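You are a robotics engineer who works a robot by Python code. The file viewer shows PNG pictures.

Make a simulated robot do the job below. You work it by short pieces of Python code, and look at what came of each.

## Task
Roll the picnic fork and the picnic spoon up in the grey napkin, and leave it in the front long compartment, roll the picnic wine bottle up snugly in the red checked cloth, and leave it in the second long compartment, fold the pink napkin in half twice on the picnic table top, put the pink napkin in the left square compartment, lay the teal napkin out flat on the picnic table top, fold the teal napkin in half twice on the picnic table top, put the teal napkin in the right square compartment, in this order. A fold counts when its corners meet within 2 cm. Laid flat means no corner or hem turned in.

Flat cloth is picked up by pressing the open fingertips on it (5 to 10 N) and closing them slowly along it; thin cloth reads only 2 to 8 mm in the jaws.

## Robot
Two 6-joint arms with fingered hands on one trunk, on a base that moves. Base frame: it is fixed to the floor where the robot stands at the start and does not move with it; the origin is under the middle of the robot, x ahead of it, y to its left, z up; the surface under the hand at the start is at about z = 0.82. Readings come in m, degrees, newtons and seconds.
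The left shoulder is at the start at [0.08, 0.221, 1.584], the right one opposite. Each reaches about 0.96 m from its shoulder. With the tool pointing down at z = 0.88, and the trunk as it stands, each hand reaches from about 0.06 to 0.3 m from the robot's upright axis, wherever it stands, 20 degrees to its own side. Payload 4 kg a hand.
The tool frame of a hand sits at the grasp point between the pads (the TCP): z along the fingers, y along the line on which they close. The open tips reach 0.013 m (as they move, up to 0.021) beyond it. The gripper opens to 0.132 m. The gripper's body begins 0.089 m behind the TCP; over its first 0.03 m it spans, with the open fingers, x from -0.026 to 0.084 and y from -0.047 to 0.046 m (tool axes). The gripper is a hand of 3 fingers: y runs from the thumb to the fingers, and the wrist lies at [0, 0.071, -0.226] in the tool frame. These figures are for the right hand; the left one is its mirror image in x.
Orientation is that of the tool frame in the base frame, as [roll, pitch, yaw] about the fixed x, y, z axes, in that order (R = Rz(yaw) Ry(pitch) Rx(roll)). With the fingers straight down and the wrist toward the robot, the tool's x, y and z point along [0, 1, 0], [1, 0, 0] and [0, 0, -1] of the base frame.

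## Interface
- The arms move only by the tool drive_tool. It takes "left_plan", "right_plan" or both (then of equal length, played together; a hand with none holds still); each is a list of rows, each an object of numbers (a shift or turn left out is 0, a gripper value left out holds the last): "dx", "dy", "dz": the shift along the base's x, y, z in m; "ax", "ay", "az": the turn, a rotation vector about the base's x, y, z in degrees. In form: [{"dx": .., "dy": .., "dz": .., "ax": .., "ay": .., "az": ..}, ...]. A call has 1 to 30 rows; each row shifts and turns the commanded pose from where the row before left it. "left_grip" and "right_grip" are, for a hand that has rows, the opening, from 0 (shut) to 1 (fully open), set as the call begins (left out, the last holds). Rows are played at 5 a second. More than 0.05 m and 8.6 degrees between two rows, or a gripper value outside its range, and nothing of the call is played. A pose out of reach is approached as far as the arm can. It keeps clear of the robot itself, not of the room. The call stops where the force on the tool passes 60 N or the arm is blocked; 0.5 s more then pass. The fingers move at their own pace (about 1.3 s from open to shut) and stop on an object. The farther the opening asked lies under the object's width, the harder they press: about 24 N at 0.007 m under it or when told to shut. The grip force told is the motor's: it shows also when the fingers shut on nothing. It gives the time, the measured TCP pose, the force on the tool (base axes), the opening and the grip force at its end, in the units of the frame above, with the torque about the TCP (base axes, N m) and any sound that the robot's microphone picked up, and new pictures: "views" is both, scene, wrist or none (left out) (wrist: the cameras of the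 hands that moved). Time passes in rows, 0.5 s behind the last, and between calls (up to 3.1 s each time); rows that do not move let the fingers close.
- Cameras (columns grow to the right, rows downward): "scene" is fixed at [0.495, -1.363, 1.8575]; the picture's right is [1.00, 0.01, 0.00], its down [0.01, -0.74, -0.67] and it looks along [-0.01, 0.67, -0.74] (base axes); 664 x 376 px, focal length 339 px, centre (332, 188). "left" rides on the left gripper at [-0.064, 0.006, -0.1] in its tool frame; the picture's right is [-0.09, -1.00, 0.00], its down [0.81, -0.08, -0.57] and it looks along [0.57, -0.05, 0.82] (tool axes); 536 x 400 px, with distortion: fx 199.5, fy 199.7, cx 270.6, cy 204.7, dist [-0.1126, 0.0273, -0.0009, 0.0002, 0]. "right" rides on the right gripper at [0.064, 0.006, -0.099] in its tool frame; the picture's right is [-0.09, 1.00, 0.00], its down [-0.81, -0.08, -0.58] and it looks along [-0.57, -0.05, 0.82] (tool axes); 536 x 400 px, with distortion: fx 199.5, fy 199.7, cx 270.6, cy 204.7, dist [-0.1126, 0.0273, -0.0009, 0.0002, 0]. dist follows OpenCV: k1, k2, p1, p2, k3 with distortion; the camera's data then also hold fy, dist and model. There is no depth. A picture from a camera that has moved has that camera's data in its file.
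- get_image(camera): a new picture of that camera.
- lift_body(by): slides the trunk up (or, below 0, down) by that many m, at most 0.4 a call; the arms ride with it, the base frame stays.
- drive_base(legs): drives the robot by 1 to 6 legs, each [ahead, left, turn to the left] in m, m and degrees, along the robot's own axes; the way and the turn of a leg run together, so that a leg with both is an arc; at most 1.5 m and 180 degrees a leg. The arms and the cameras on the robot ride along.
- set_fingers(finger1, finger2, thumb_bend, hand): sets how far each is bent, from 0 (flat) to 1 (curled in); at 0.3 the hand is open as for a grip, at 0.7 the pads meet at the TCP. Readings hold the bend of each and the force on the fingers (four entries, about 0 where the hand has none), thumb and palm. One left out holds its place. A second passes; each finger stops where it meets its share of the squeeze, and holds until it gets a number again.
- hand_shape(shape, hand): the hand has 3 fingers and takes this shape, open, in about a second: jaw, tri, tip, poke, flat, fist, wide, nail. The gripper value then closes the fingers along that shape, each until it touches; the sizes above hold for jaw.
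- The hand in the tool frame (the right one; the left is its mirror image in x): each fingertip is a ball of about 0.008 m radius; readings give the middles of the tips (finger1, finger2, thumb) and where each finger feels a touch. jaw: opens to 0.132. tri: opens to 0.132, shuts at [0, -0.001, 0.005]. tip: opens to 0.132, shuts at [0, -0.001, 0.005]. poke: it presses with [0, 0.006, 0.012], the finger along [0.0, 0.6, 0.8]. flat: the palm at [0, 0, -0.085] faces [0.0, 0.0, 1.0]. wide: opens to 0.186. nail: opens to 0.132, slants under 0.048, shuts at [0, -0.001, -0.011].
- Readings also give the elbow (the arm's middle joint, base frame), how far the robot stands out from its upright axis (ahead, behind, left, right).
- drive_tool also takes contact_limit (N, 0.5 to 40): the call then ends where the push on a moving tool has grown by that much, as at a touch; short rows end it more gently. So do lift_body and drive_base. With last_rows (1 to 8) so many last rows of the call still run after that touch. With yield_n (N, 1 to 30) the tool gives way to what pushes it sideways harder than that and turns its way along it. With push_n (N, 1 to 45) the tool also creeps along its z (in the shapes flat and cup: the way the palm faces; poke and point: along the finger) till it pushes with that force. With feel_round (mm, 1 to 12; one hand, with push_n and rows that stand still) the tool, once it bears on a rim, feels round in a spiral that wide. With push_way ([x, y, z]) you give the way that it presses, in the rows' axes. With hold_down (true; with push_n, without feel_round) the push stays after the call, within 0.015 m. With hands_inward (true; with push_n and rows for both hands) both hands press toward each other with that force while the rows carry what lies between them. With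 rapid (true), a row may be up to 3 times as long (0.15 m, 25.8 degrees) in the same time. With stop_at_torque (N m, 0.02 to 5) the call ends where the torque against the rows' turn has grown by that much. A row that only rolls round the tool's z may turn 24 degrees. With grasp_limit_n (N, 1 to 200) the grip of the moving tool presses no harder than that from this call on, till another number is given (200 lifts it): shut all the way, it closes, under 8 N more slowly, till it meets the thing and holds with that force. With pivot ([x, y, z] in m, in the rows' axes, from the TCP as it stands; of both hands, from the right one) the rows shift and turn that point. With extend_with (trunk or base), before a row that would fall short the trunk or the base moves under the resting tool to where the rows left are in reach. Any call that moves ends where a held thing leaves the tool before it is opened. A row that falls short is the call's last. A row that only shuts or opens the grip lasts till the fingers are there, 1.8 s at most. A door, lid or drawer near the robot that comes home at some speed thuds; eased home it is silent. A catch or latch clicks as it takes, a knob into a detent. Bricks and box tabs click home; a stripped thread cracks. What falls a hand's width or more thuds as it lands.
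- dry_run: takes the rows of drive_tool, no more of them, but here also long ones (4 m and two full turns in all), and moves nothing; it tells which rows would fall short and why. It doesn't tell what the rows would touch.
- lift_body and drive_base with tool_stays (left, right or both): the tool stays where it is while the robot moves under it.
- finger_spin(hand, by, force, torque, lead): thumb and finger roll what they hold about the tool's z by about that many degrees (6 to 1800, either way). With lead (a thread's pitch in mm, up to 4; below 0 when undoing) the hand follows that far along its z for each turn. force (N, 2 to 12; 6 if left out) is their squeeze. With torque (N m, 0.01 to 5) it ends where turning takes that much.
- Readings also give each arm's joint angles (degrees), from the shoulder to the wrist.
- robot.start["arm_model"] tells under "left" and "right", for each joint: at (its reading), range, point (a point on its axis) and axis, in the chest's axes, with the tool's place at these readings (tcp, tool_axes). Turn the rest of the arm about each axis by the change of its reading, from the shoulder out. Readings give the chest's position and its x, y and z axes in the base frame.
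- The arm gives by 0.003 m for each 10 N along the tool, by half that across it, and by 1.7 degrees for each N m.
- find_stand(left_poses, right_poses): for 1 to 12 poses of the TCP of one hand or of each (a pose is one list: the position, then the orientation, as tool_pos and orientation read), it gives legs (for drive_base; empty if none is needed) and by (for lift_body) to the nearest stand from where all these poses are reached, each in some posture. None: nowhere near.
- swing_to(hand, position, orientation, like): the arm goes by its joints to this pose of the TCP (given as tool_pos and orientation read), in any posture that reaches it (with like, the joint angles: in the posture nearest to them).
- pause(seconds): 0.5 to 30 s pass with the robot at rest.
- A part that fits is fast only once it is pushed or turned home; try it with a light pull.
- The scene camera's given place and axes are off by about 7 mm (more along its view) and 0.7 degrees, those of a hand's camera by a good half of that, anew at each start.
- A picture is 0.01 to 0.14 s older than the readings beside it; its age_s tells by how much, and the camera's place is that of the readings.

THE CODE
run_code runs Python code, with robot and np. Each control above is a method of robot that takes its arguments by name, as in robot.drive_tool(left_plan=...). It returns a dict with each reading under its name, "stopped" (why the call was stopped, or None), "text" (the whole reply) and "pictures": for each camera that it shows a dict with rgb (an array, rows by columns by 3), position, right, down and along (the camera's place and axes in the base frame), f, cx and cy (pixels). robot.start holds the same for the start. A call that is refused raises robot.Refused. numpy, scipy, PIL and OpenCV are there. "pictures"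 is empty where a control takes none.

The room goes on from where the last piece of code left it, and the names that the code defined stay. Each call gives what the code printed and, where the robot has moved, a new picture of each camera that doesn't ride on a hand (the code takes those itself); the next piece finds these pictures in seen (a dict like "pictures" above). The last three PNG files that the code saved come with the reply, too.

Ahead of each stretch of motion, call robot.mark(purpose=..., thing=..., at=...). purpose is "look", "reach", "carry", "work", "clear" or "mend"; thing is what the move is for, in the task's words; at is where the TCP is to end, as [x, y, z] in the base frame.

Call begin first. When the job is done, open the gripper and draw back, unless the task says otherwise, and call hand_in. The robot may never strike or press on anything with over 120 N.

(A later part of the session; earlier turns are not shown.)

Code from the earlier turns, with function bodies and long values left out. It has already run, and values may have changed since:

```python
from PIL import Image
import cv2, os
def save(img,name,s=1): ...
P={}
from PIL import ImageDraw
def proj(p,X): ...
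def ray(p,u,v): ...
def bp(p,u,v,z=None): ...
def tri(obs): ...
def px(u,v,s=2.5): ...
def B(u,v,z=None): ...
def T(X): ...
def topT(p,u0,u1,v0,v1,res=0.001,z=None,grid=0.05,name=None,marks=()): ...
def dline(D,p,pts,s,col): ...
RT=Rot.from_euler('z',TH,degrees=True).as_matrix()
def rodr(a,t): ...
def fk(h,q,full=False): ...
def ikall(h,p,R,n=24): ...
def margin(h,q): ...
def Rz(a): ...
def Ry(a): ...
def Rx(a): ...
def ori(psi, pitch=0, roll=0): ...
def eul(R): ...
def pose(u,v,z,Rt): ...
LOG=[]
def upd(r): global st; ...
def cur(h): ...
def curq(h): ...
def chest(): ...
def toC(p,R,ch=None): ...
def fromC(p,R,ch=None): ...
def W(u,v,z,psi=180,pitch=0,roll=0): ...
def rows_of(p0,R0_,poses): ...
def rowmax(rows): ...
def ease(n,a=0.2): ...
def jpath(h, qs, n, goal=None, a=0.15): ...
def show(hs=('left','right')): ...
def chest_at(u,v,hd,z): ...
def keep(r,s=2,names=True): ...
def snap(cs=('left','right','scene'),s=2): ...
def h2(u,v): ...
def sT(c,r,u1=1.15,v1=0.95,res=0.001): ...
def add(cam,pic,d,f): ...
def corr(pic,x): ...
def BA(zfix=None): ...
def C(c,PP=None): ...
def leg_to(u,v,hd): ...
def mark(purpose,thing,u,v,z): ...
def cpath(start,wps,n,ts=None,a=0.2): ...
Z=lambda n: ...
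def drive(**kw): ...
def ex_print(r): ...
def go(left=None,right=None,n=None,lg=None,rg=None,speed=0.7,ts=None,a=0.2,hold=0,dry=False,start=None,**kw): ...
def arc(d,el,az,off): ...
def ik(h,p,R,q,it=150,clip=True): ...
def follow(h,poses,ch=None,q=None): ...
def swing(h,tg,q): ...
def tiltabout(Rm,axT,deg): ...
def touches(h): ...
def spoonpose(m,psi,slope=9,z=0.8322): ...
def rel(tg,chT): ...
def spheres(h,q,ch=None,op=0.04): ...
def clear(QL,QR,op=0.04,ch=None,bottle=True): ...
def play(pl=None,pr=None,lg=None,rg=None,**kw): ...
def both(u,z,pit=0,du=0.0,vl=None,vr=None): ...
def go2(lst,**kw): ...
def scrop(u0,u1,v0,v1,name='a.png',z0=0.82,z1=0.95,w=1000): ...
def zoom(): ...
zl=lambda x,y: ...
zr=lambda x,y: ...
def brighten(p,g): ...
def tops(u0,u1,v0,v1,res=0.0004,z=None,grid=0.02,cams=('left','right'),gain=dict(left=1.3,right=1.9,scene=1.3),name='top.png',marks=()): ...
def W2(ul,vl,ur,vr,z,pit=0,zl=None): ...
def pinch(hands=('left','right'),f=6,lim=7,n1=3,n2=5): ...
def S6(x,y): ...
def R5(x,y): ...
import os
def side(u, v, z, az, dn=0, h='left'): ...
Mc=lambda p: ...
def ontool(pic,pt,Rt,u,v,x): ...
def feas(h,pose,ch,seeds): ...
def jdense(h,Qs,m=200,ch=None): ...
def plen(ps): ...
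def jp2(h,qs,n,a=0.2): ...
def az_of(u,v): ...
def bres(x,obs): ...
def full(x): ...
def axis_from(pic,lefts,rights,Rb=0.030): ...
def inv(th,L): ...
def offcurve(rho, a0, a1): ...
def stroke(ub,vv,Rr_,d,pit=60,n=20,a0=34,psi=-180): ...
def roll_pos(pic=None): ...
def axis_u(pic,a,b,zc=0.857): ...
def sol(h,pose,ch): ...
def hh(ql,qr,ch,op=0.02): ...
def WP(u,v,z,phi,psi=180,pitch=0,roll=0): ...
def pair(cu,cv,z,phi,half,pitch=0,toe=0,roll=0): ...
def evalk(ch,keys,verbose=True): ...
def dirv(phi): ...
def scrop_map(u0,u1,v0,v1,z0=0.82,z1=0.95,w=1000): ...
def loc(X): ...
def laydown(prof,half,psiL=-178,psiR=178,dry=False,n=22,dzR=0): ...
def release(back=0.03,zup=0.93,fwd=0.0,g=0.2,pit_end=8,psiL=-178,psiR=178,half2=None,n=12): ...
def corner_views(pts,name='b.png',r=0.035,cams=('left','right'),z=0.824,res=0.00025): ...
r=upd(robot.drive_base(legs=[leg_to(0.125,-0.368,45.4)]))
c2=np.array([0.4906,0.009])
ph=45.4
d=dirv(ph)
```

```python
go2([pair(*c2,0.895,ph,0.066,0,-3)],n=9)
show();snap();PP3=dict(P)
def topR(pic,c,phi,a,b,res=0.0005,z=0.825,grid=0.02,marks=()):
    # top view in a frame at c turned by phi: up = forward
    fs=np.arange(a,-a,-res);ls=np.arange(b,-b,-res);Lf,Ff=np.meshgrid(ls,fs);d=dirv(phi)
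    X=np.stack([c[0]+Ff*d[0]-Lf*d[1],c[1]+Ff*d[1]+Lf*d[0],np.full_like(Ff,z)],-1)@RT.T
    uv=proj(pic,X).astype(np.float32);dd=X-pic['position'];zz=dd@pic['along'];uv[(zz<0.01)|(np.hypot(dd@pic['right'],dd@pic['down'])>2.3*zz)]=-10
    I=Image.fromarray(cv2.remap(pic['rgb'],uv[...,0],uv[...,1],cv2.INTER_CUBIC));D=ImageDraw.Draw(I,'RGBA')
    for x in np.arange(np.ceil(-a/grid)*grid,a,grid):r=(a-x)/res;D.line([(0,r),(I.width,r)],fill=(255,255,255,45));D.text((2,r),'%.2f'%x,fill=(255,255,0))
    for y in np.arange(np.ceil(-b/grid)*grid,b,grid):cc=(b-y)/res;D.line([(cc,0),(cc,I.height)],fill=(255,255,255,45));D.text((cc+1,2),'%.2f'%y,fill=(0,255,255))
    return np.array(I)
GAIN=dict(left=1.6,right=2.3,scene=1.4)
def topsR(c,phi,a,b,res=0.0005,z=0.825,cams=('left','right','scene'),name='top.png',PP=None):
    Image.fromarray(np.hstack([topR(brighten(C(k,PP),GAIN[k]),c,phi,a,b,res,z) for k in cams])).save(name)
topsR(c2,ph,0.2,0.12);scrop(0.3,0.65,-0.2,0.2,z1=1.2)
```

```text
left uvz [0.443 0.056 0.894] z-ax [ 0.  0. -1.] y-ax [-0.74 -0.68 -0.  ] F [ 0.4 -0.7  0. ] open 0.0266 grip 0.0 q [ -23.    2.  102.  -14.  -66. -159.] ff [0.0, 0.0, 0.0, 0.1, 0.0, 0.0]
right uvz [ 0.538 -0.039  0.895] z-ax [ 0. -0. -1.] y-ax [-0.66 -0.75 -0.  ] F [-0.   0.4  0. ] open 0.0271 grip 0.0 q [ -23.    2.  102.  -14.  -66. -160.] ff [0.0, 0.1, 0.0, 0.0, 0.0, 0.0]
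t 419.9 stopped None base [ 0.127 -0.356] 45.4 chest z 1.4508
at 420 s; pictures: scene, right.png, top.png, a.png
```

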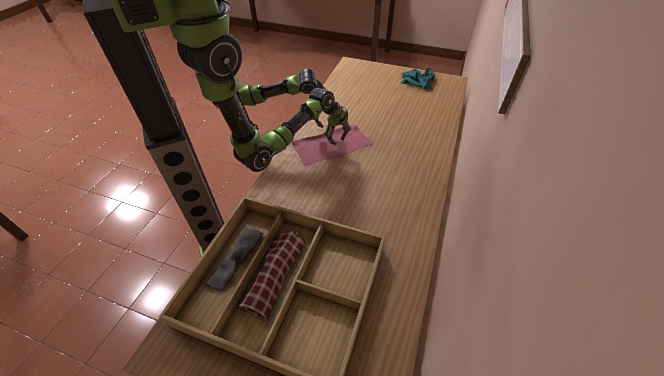

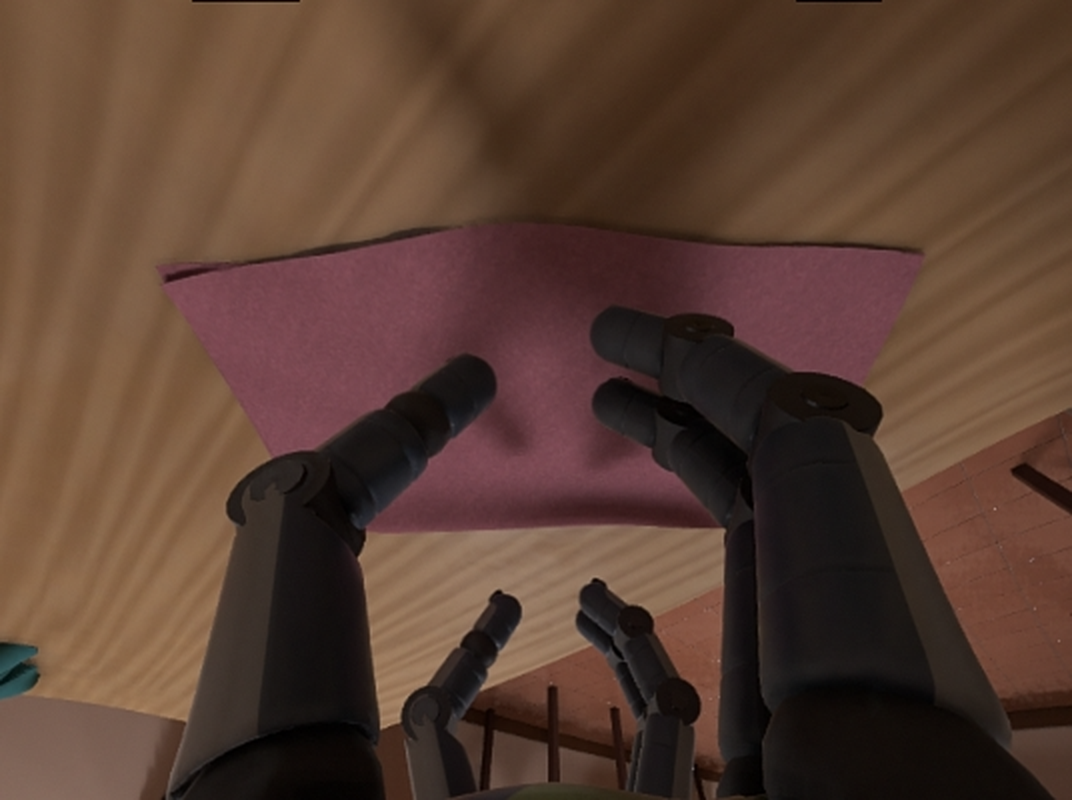

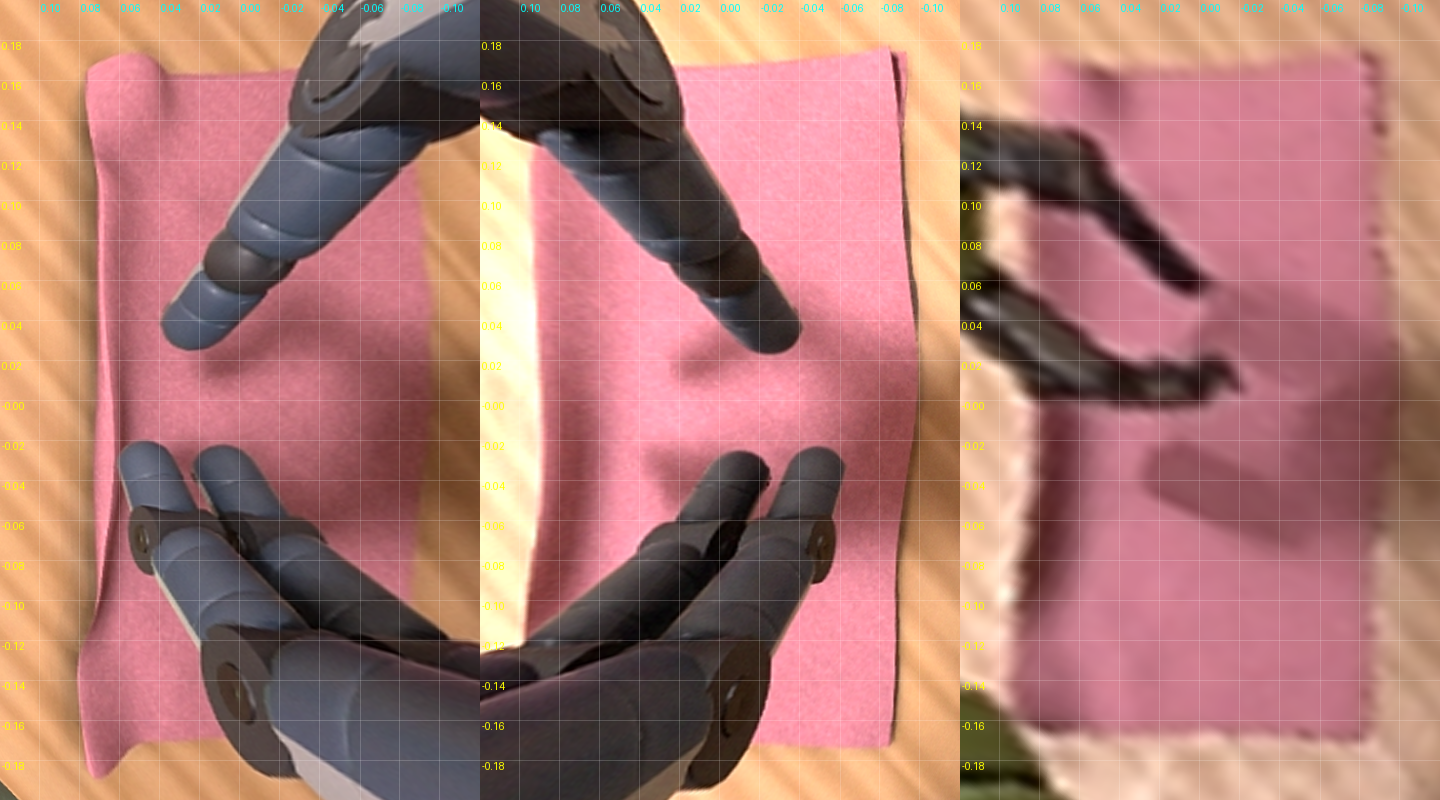

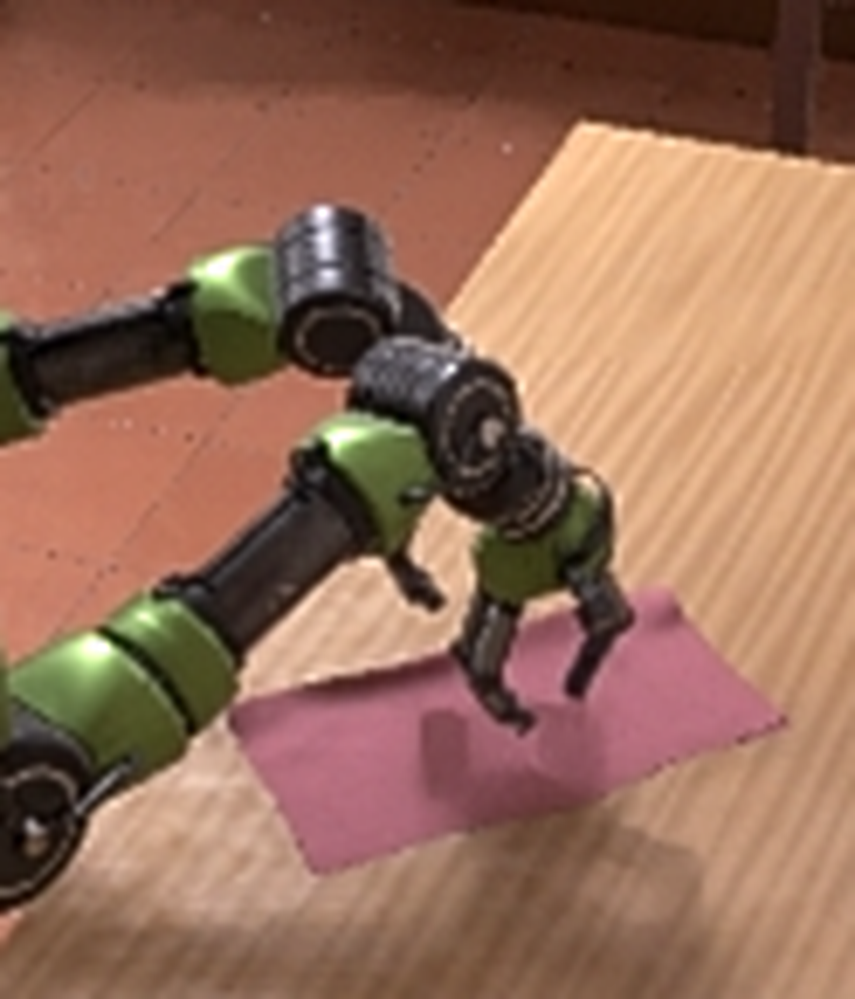

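```python
def FL(c,phi,f,l):d=dirv(phi);return np.array(c)+f*d+l*np.array([-d[1],d[0]])
pl_=FL(c2,ph,-0.004,0.053);pr2=FL(c2,ph,0.0,-0.069)
go(left=WP(*pl_,0.839,ph,-183),right=WP(*pr2,0.839,ph,183),n=7)
show()
pinch(f=7,n2=6)
show();snap();topsR(c2,ph,0.2,0.12);zoom()
```

```text
left uvz [0.451 0.041 0.84 ] z-ax [-0. -0. -1.] y-ax [-0.74 -0.67  0.  ] F [ 0.8 -0.2  2.1] open 0.0266 grip 0.1 q [ -25.    2.   93.  -16.  -58. -154.] ff [0.0, 0.0, 0.0, 0.0, 0.1, 0.1]
right uvz [ 0.54  -0.037  0.838] z-ax [ 0. -0. -1.] y-ax [-0.66 -0.75 -0.  ] F [ 0.3  0.  -0.4] open 0.0271 grip 0.0 q [ -22.    2.   92.  -15.  -56. -157.] ff [0.1, 0.1, 0.1, 0.0, 0.1, 0.0]
t 422.1 stopped None base [ 0.127 -0.356] 45.4 chest z 1.4508
pressed [(array([0.45 , 0.041, 0.835]), 4.5), (array([ 0.54 , -0.038,  0.835]), 8.6)]
left uvz [0.452 0.041 0.835] z-ax [ 0. -0. -1.] y-ax [-0.74 -0.67 -0.  ] F [ 1.3 -1.   5.2] open 0.0044 grip 7.3 q [ -24.    2.   92.  -16.  -56. -154.] ff [0.0, 0.0, 0.0, 0.0, 0.0, 0.1]
right uvz [ 0.539 -0.037  0.836] z-ax [ 0.  0. -1.] y-ax [-0.66 -0.75 -0.  ] F [-0.4 -1.3  9.7] open 0.0002 grip 1.8 q [ -22.    2.   92.  -14.  -56. -157.] ff [0.0, 0.0, 0.1, 0.0, 0.0, 0.0]
t 424.9 stopped None base [ 0.127 -0.356] 45.4 chest z 1.4509
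at 426 s; pictures: scene, top.png, right.png, left.png
```

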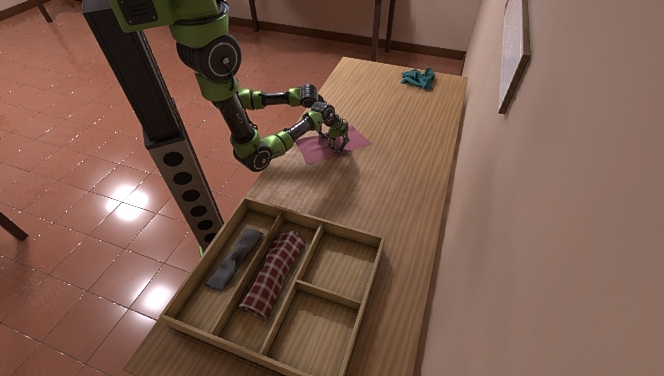

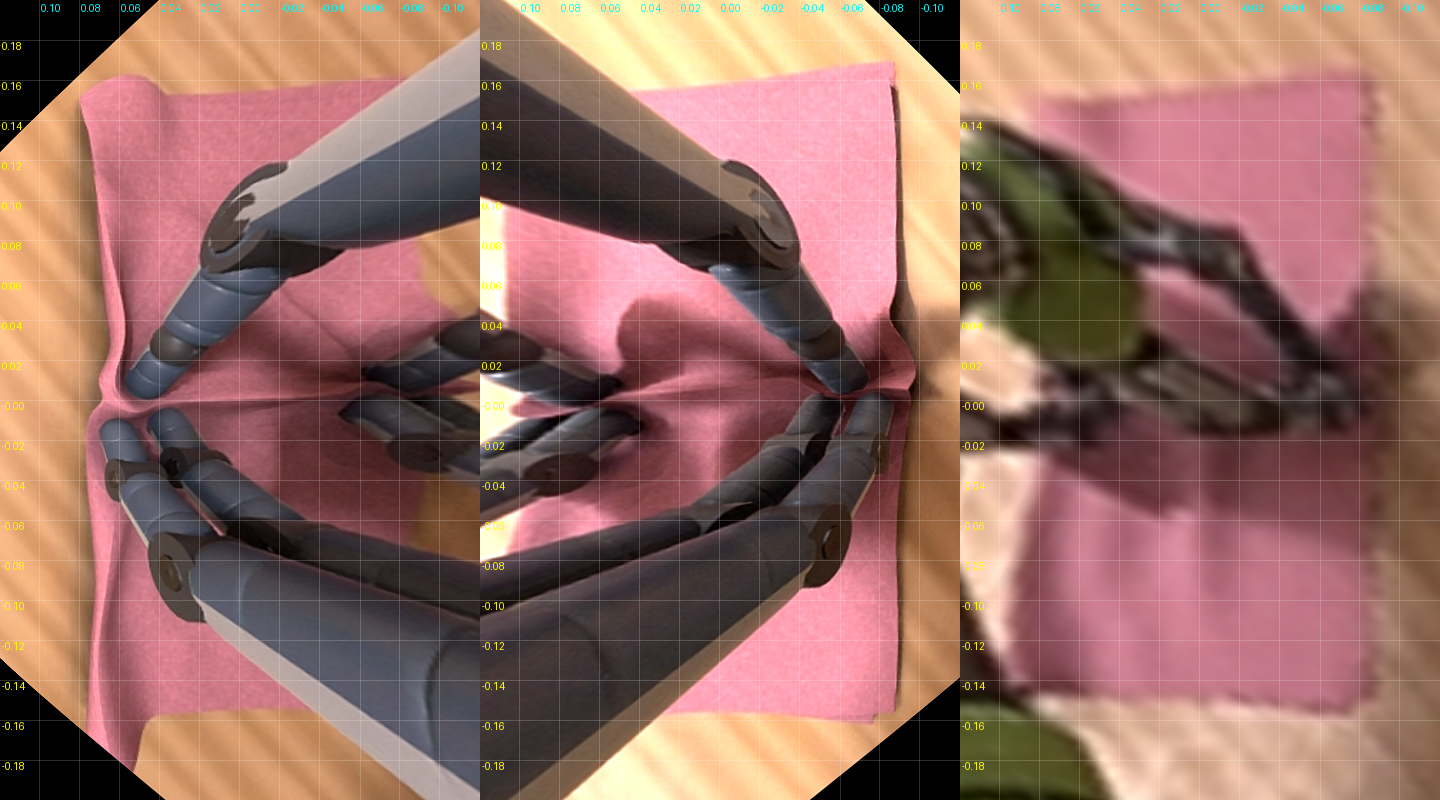

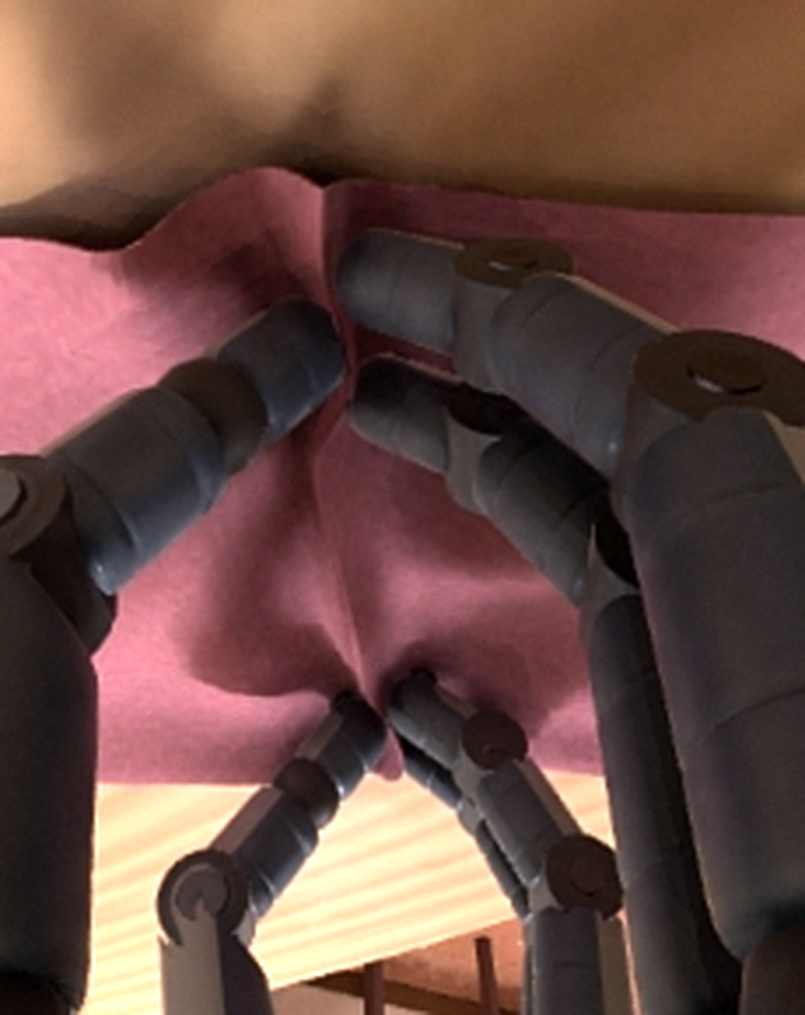

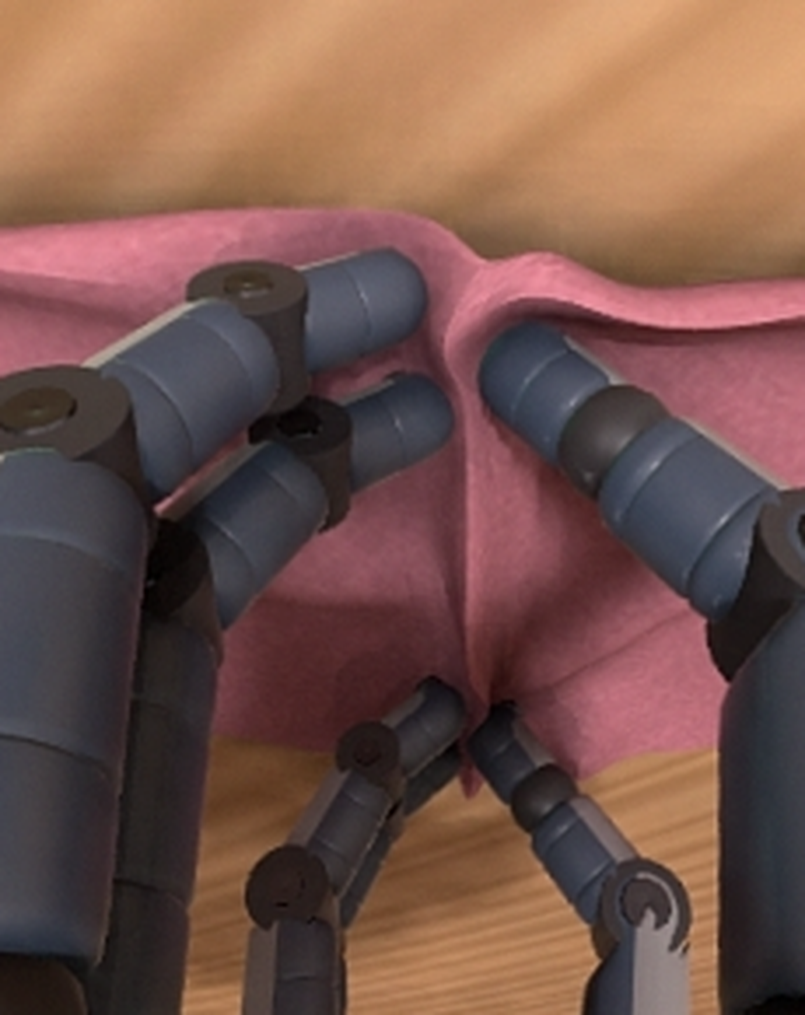

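```python
mark('work','pink napkin',0.55,0.06,1.015)
c3=(T(cur('left')[0])+T(cur('right')[0]))[:2]/2;ph3=ph+1.8
go(left=WP(*FL(pl_,ph,0,-0.001),0.878,ph,-183),right=WP(*FL(pr2,ph,0,0.001),0.878,ph,183),n=6,lg=0,rg=0,grasp_limit_n=14)
show();snap();scrop(0.35,0.68,-0.2,0.15,z1=0.92);zoom()
```

```text
left uvz [0.45  0.043 0.876] z-ax [-0. -0. -1.] y-ax [-0.74 -0.67  0.  ] F [ 2.4 -1.9  0.2] open 0.0038 grip 13.5 q [ -25.    2.   99.  -15.  -64. -156.] ff [0.0, 0.0, 0.1, 0.0, 0.0, 0.0]
right uvz [ 0.539 -0.038  0.875] z-ax [-0.01  0.   -1.  ] y-ax [-0.67 -0.75  0.  ] F [-1.2  2.6 -0.5] open 0.0002 grip 13.9 q [ -22.    2.   99.  -13.  -63. -159.] ff [0.1, 0.1, 0.0, 0.0, 0.0, 0.0]
t 427.4 stopped None base [ 0.127 -0.356] 45.4 chest z 1.4506
at 427 s; pictures: scene, a.png, right.png, left.png
```

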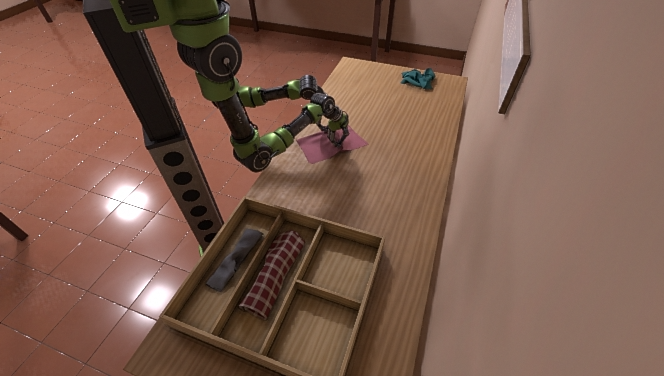

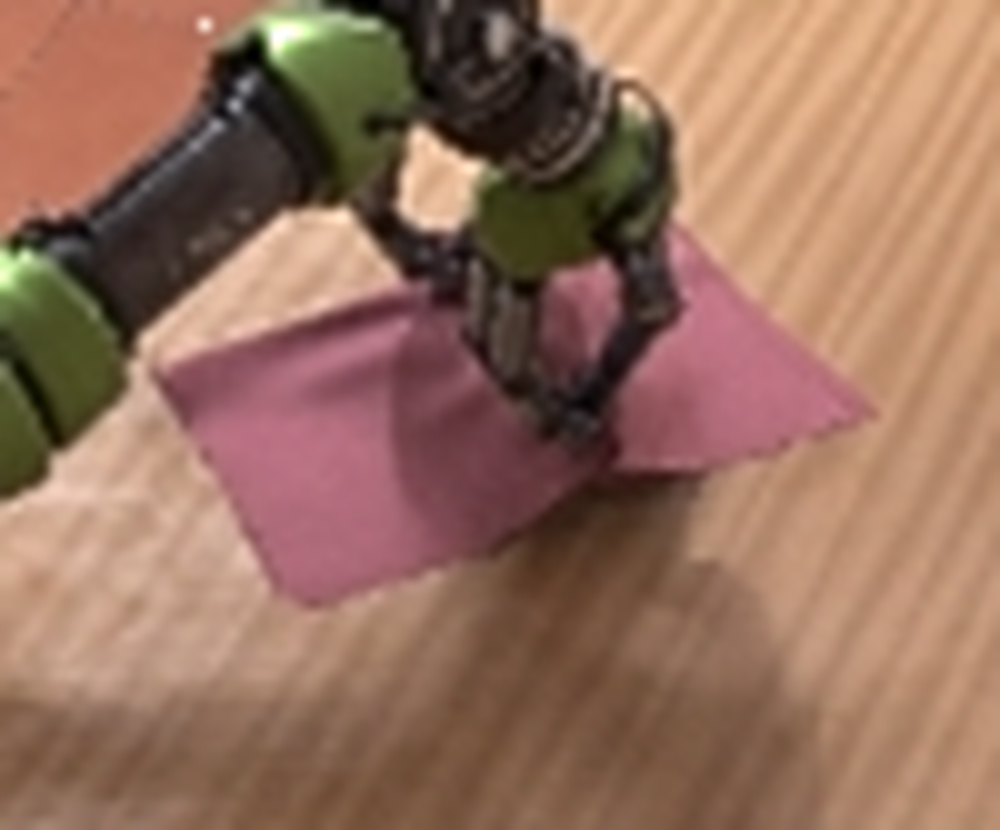

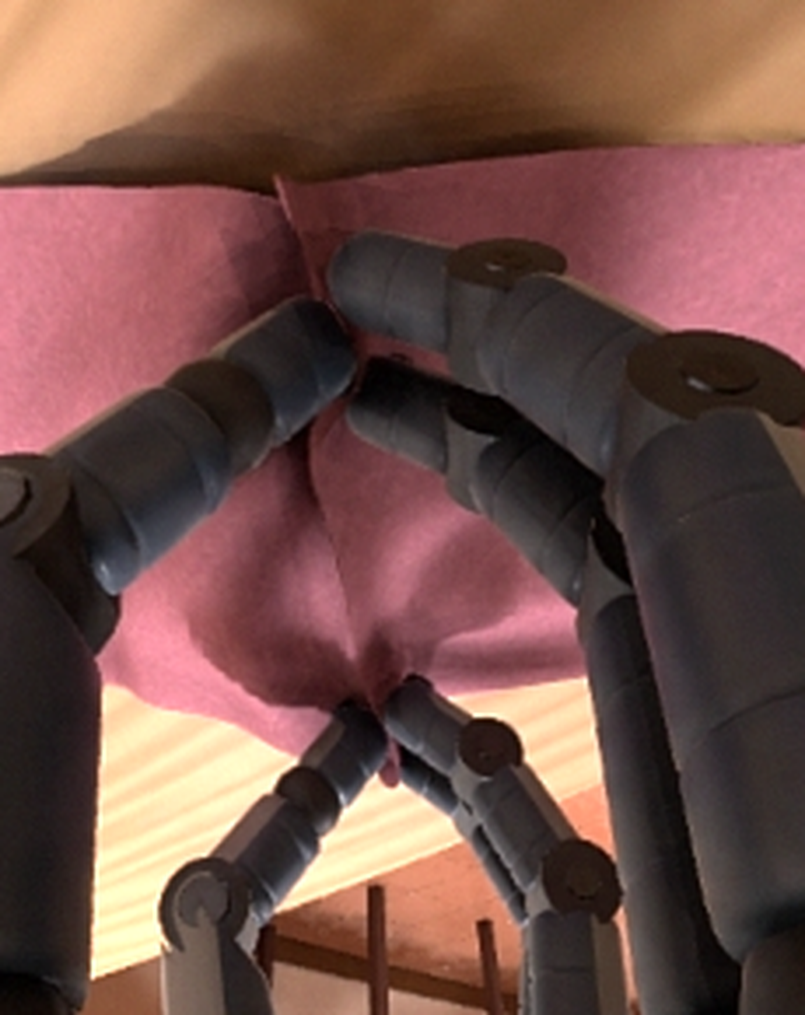

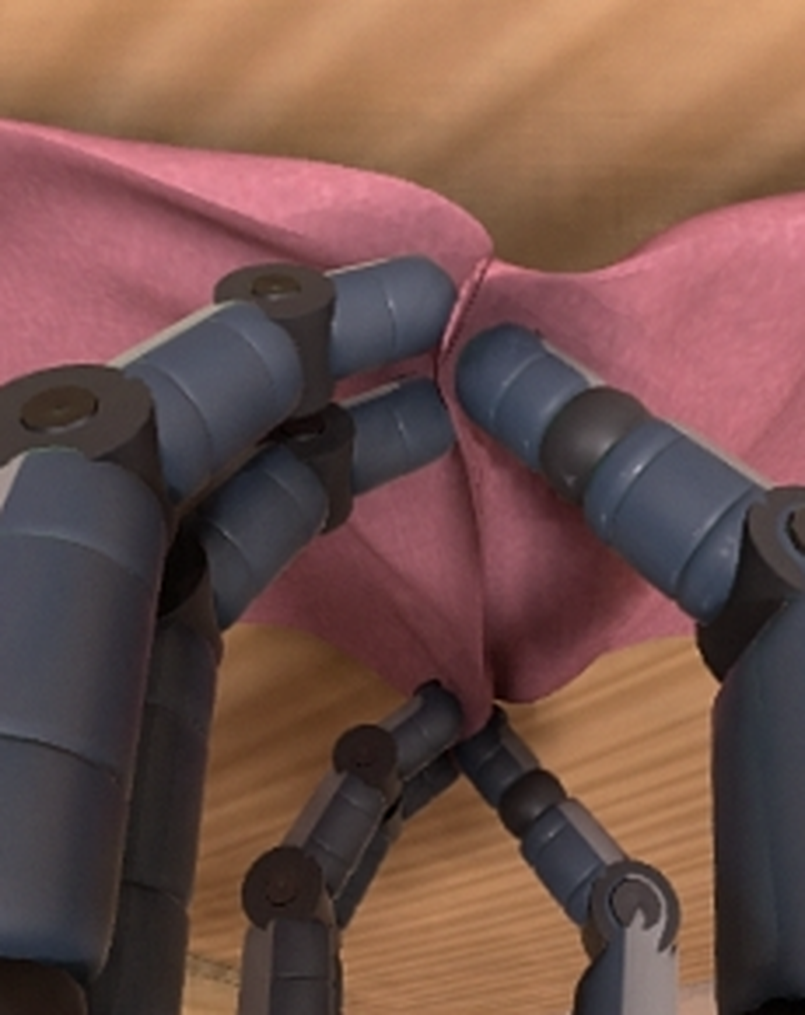

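```python
a=T(cur('left')[0]);b=T(cur('right')[0]);c3=(a+b)[:2]/2;ph3=np.degrees(np.arctan2(-(a-b)[0],(a-b)[1]));H2=np.linalg.norm((a-b)[:2])/2-0.0008;print(c3,ph3,H2)
def pr3(f,z,pit):
    c=FL(c3,ph3,f,0);return WP(*FL(c,ph3,0,H2),z,ph3,-184,pit),WP(*FL(c,ph3,0,-H2),z,ph3,182,pit)
go2([pr3(0.005,0.95,1),pr3(0.03,1.0,3),pr3(0.085,1.016,6)],n=16,lg=0,rg=0,a=0.25,hold=2)
show();snap();scrop(0.45,0.68,-0.05,0.18,z1=1.05);zoom()
```

```text
[0.494 0.002] 47.67745802047244 0.05943985391748557
left uvz [0.508 0.104 1.015] z-ax [ 0.07  0.08 -0.99] y-ax [-0.72 -0.69 -0.1 ] F [ 1.6 -1.3  0.9] open 0.0038 grip 13.9 q [ -21.   15.  104.  -15.  -76. -163.] ff [0.0, 0.0, 0.0, 0.0, 0.0, 0.0]
right uvz [0.596 0.025 1.016] z-ax [ 0.07  0.07 -1.  ] y-ax [-0.64 -0.76 -0.1 ] F [-1.4  1.3  0.1] open 0.0002 grip 13.9 q [ -20.   15.  104.  -11.  -75. -167.] ff [0.0, 0.1, 0.0, 0.1, 0.0, 0.1]
t 431.1 stopped None base [ 0.127 -0.356] 45.4 chest z 1.4496
at 433 s; pictures: scene, a.png, right.png, left.png
```

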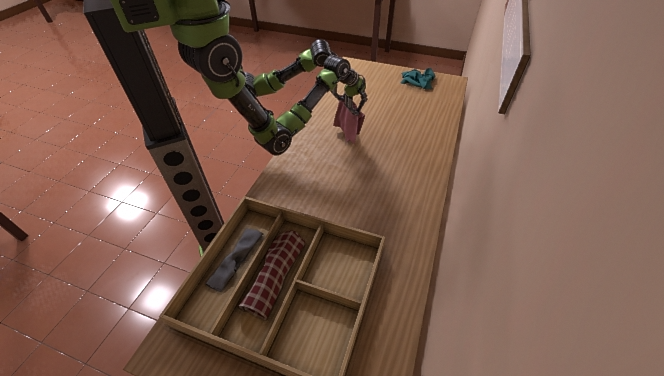

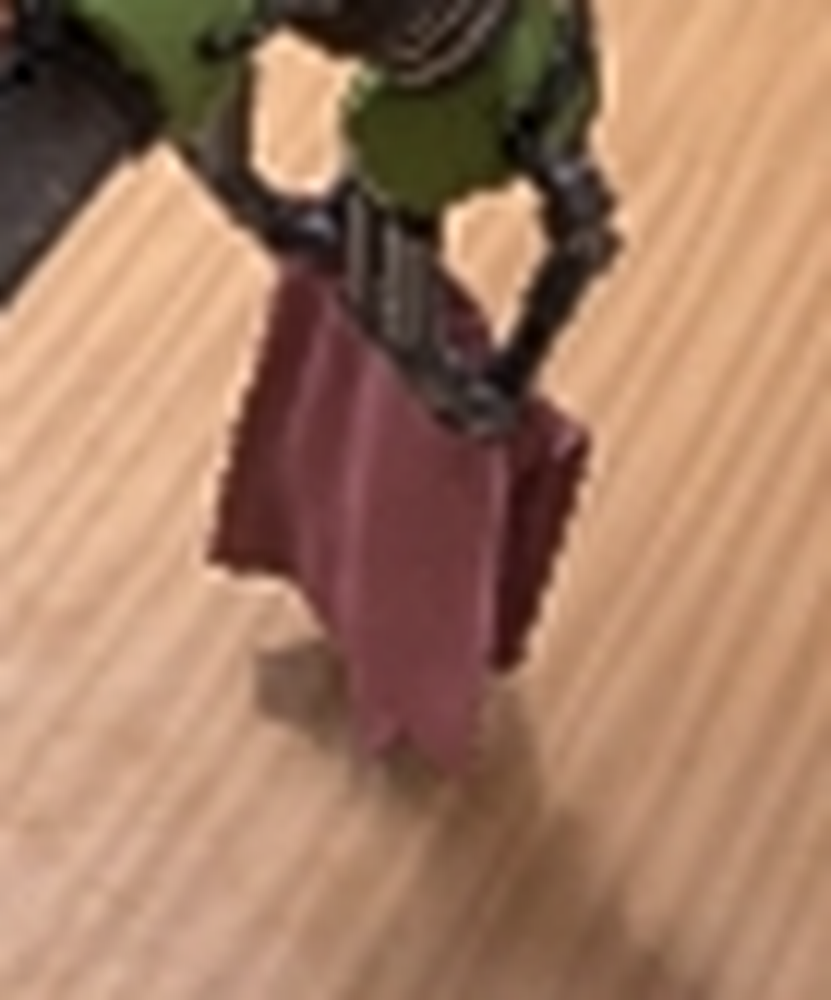

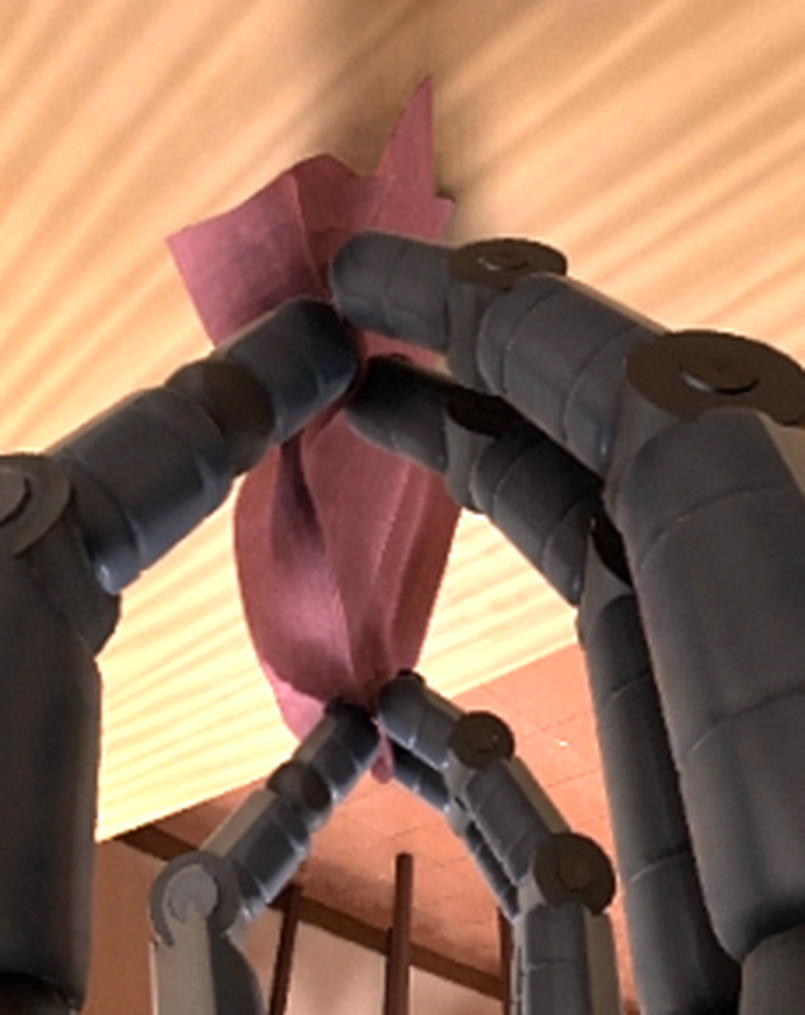

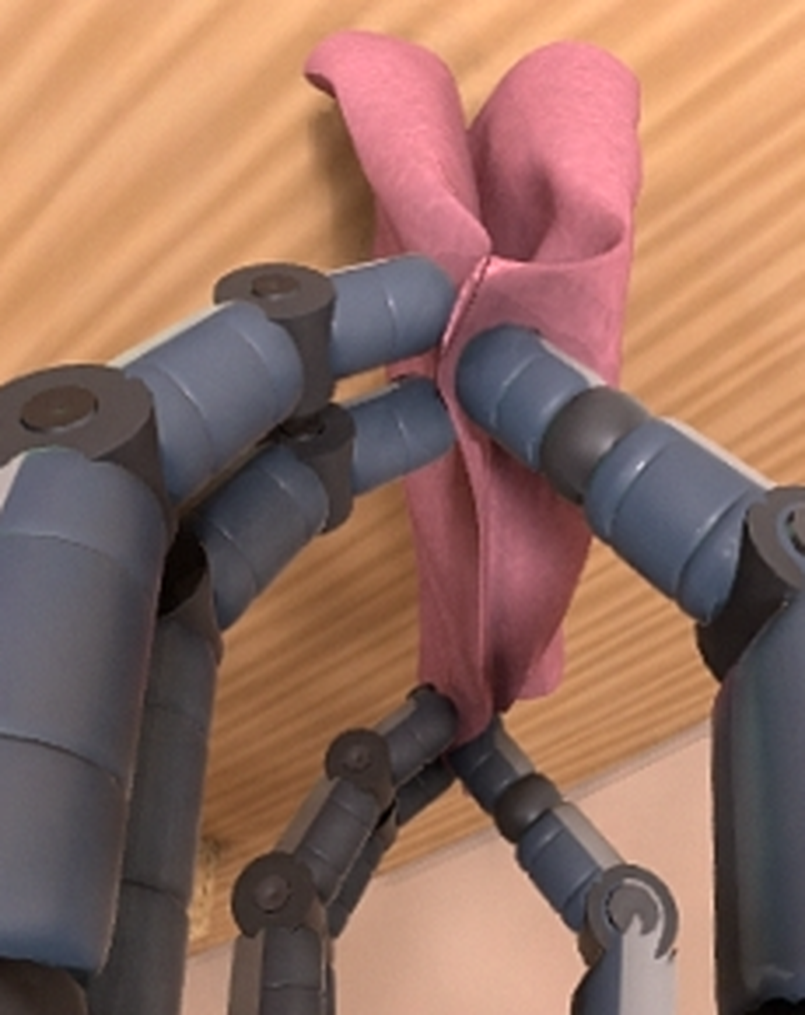

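```python
m=scrop_map(0.45,0.68,-0.05,0.18,z1=1.05);S=C('scene');Rr=C('right');L=C('left')
cc=(T(cur('left')[0])+T(cur('right')[0]))/2
def loc(X):return (Rz(-ph3)@(T(X)-[cc[0],cc[1],0])).round(3)
for a in[(455,778),(370,758),(505,672),(585,435)]:
    for b in[(428,75),(452,200),(168,240),(328,155),(292,175)]:
        X,e=tri([(S,*m(*a)),(Rr,*zr(*b))])
        if e[0]<0.006:print(a,b,loc(X),round(e[0],4))
for a in[(212,562)]:
    for b in[(306,72),(350,32),(570,45),(638,90)]:
        X,e=tri([(S,*m(*a)),(L,*zl(*b))]);print(a,b,loc(X),round(e[0],4))
save(np.clip(P['right']['rgb'][100:260,205:320]*2.3,0,255).astype(np.uint8),'a.png',6)
save(np.clip(P['scene']['rgb'][88:148,325:372]*1.9,0,255).astype(np.uint8),'b.png',16)
```

```text
(455, 778) (428, 75) [-0.011 -0.075  0.858] 0.0017
(370, 758) (452, 200) [-0.019 -0.022  0.832] 0.0001
(505, 672) (428, 75) [-0.007 -0.089  0.918] 0.0039
(505, 672) (328, 155) [ 0.022 -0.055  0.881] 0.002
(505, 672) (292, 175) [ 0.035 -0.042  0.867] 0.0058
(585, 435) (168, 240) [ 0.037 -0.072  0.994] 0.0011
(212, 562) (306, 72) [-0.033  0.084  0.859] 0.0017
(212, 562) (350, 32) [-0.021  0.097  0.846] 0.0023
(212, 562) (570, 45) [0.02  0.103 0.843] 0.0387
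(212, 562) (638, 90) [0.026 0.092 0.862] 0.052
at 433 s; pictures: a.png, b.png
```

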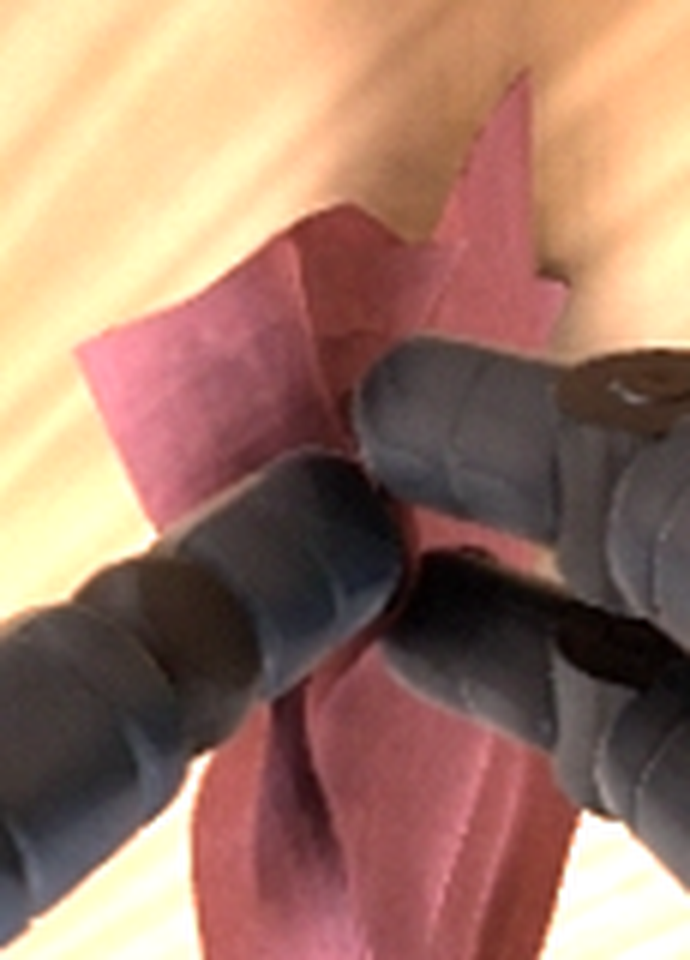

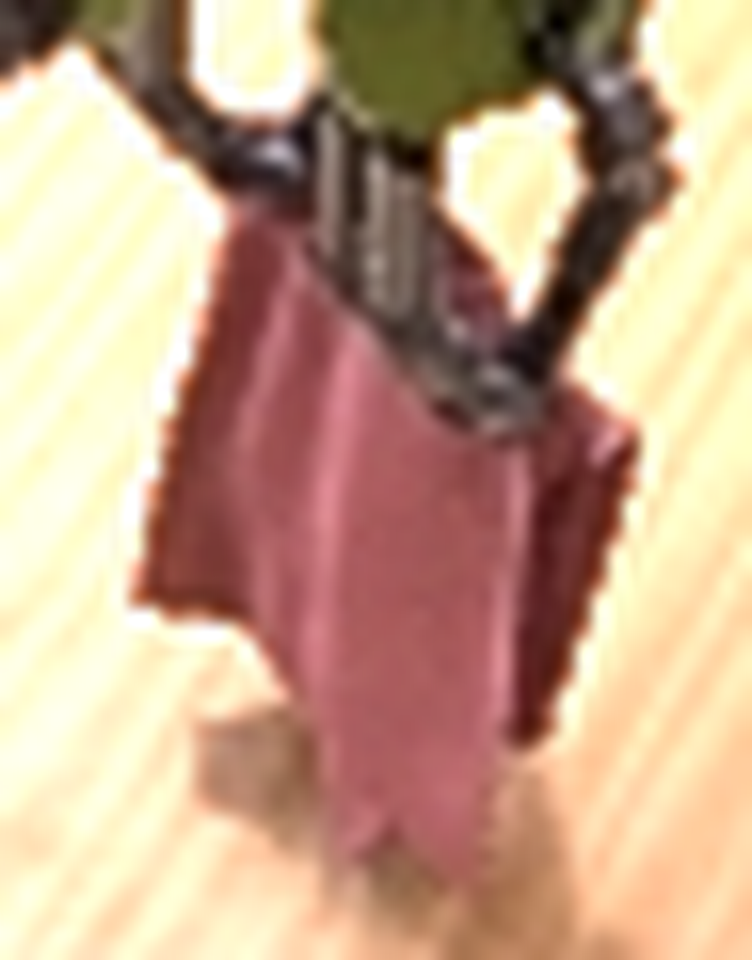

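```python
def rig(c,z,phi,half,pit,tilt,psiL=-184,psiR=182,hinge=0):
    # pair of hands; crease line tilted (left up) by tilt inside a sheet that has swung by hinge about the level axis
    Rh=Rz(phi)@Ry(-hinge)@Rx(tilt);e=Rh@np.array([0,1.,0]);out=[]
    for sg,ps in((1,psiL),(-1,psiR)):
        Rm=Rh@Ry(hinge-pit)@ori(ps);p=np.r_[c,z]+sg*half*e;out.append((B(*p),RT@Rm))
    return tuple(out)
cc=(T(cur('left')[0])+T(cur('right')[0]))/2
for tilt in(0,15,25):
    print(tilt);evalk(chest(),[rig(FL(cc[:2],ph3,-0.02,0.0),1.04,ph3,H2,6,tilt),rig(FL(cc[:2],ph3,-0.03,0.06),1.04,ph3,H2,6,tilt),rig(FL(cc[:2],ph3,-0.13,0.06),0.95,ph3,H2,20,tilt,hinge=50),rig(FL(cc[:2],ph3,-0.22,0.06),0.857,ph3,H2,35,tilt,hinge=90)])
```

```text
0
     [-22, 14, 110, -15, -81, -163] [-20, 14, 110, -12, -80, -167] hh 0.010
     [-15, 10, 116, -10, -81, -169] [-28, 16, 107, -17, -80, -160] hh 0.010
     [-25, -17, 123, -27, -52, -151] [-40, -9, 116, -36, -58, -140] hh 0.010
     [-48, -32, 110, -81, -46, -89] [-61, -22, 104, -77, -56, -91] hh 0.010
15
     [-29, 19, 105, -29, -86, -167] [-13, 11, 110, 4, -73, -164] hh 0.010
     [-23, 14, 112, -25, -86, -172] X0.005 [-22, 12, 109, -3, -73, -157] hh 0.010
     [-36, -13, 120, -48, -69, -138] [-29, -11, 116, -11, -43, -158] hh 0.010
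     [-60, -27, 107, -77, -73, -86] [-48, -25, 106, -76, -29, -99] hh 0.010
25
     [-33, 22, 100, -38, -88, -170] [-9, 9, 109, 14, -68, -164] hh 0.010
     [-27, 16, 109, -35, -88, -172] X0.021 [-17, 9, 108, 7, -66, -156] hh 0.010
     [-42, -8, 116, -58, -81, -135] [-22, -11, 113, 13, -39, -172] X0.032 hh 0.009
     [-64, -22, 104, -75, -86, -85] [-39, -26, 106, -59, -11, -120] hh 0.010
at 433 s; pictures: none, as the robot has not moved
```

```python
mark('mend','pink napkin',0.54,0.05,1.04)
ct=FL(cc[:2],ph3,-0.02,-0.01)
go2([rig(ct,1.042,ph3,H2,8,23,-183,181)],n=6,lg=0,rg=0,hold=3)
show();snap();zoom();save(np.clip(P['scene']['rgb'][80:150,318:375]*1.7,0,255).astype(np.uint8),'b.png',14)
```

```text
left uvz [0.505 0.081 1.065] z-ax [-0.19  0.36 -0.91] y-ax [-0.74 -0.67 -0.11] F [ 2.6 -1.2 -0.4] open 0.0038 grip 14.1 q [ -34.   20.  102.  -39.  -87. -168.] ff [0.0, 0.0, 0.0, 0.0, 0.0, 0.0]
right uvz [0.587 0.006 1.02 ] z-ax [-0.19  0.37 -0.91] y-ax [-0.7  -0.7  -0.14] F [-1.   1.9  1.2] open 0.0002 grip 13.7 q [  -9.    7.  112.   12.  -67. -164.] ff [0.0, 0.1, 0.0, 0.0, 0.0, 0.0]
t 434.8 stopped None base [ 0.127 -0.356] 45.4 chest z 1.4497
at 435 s; pictures: scene, right.png, left.png, b.png
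```

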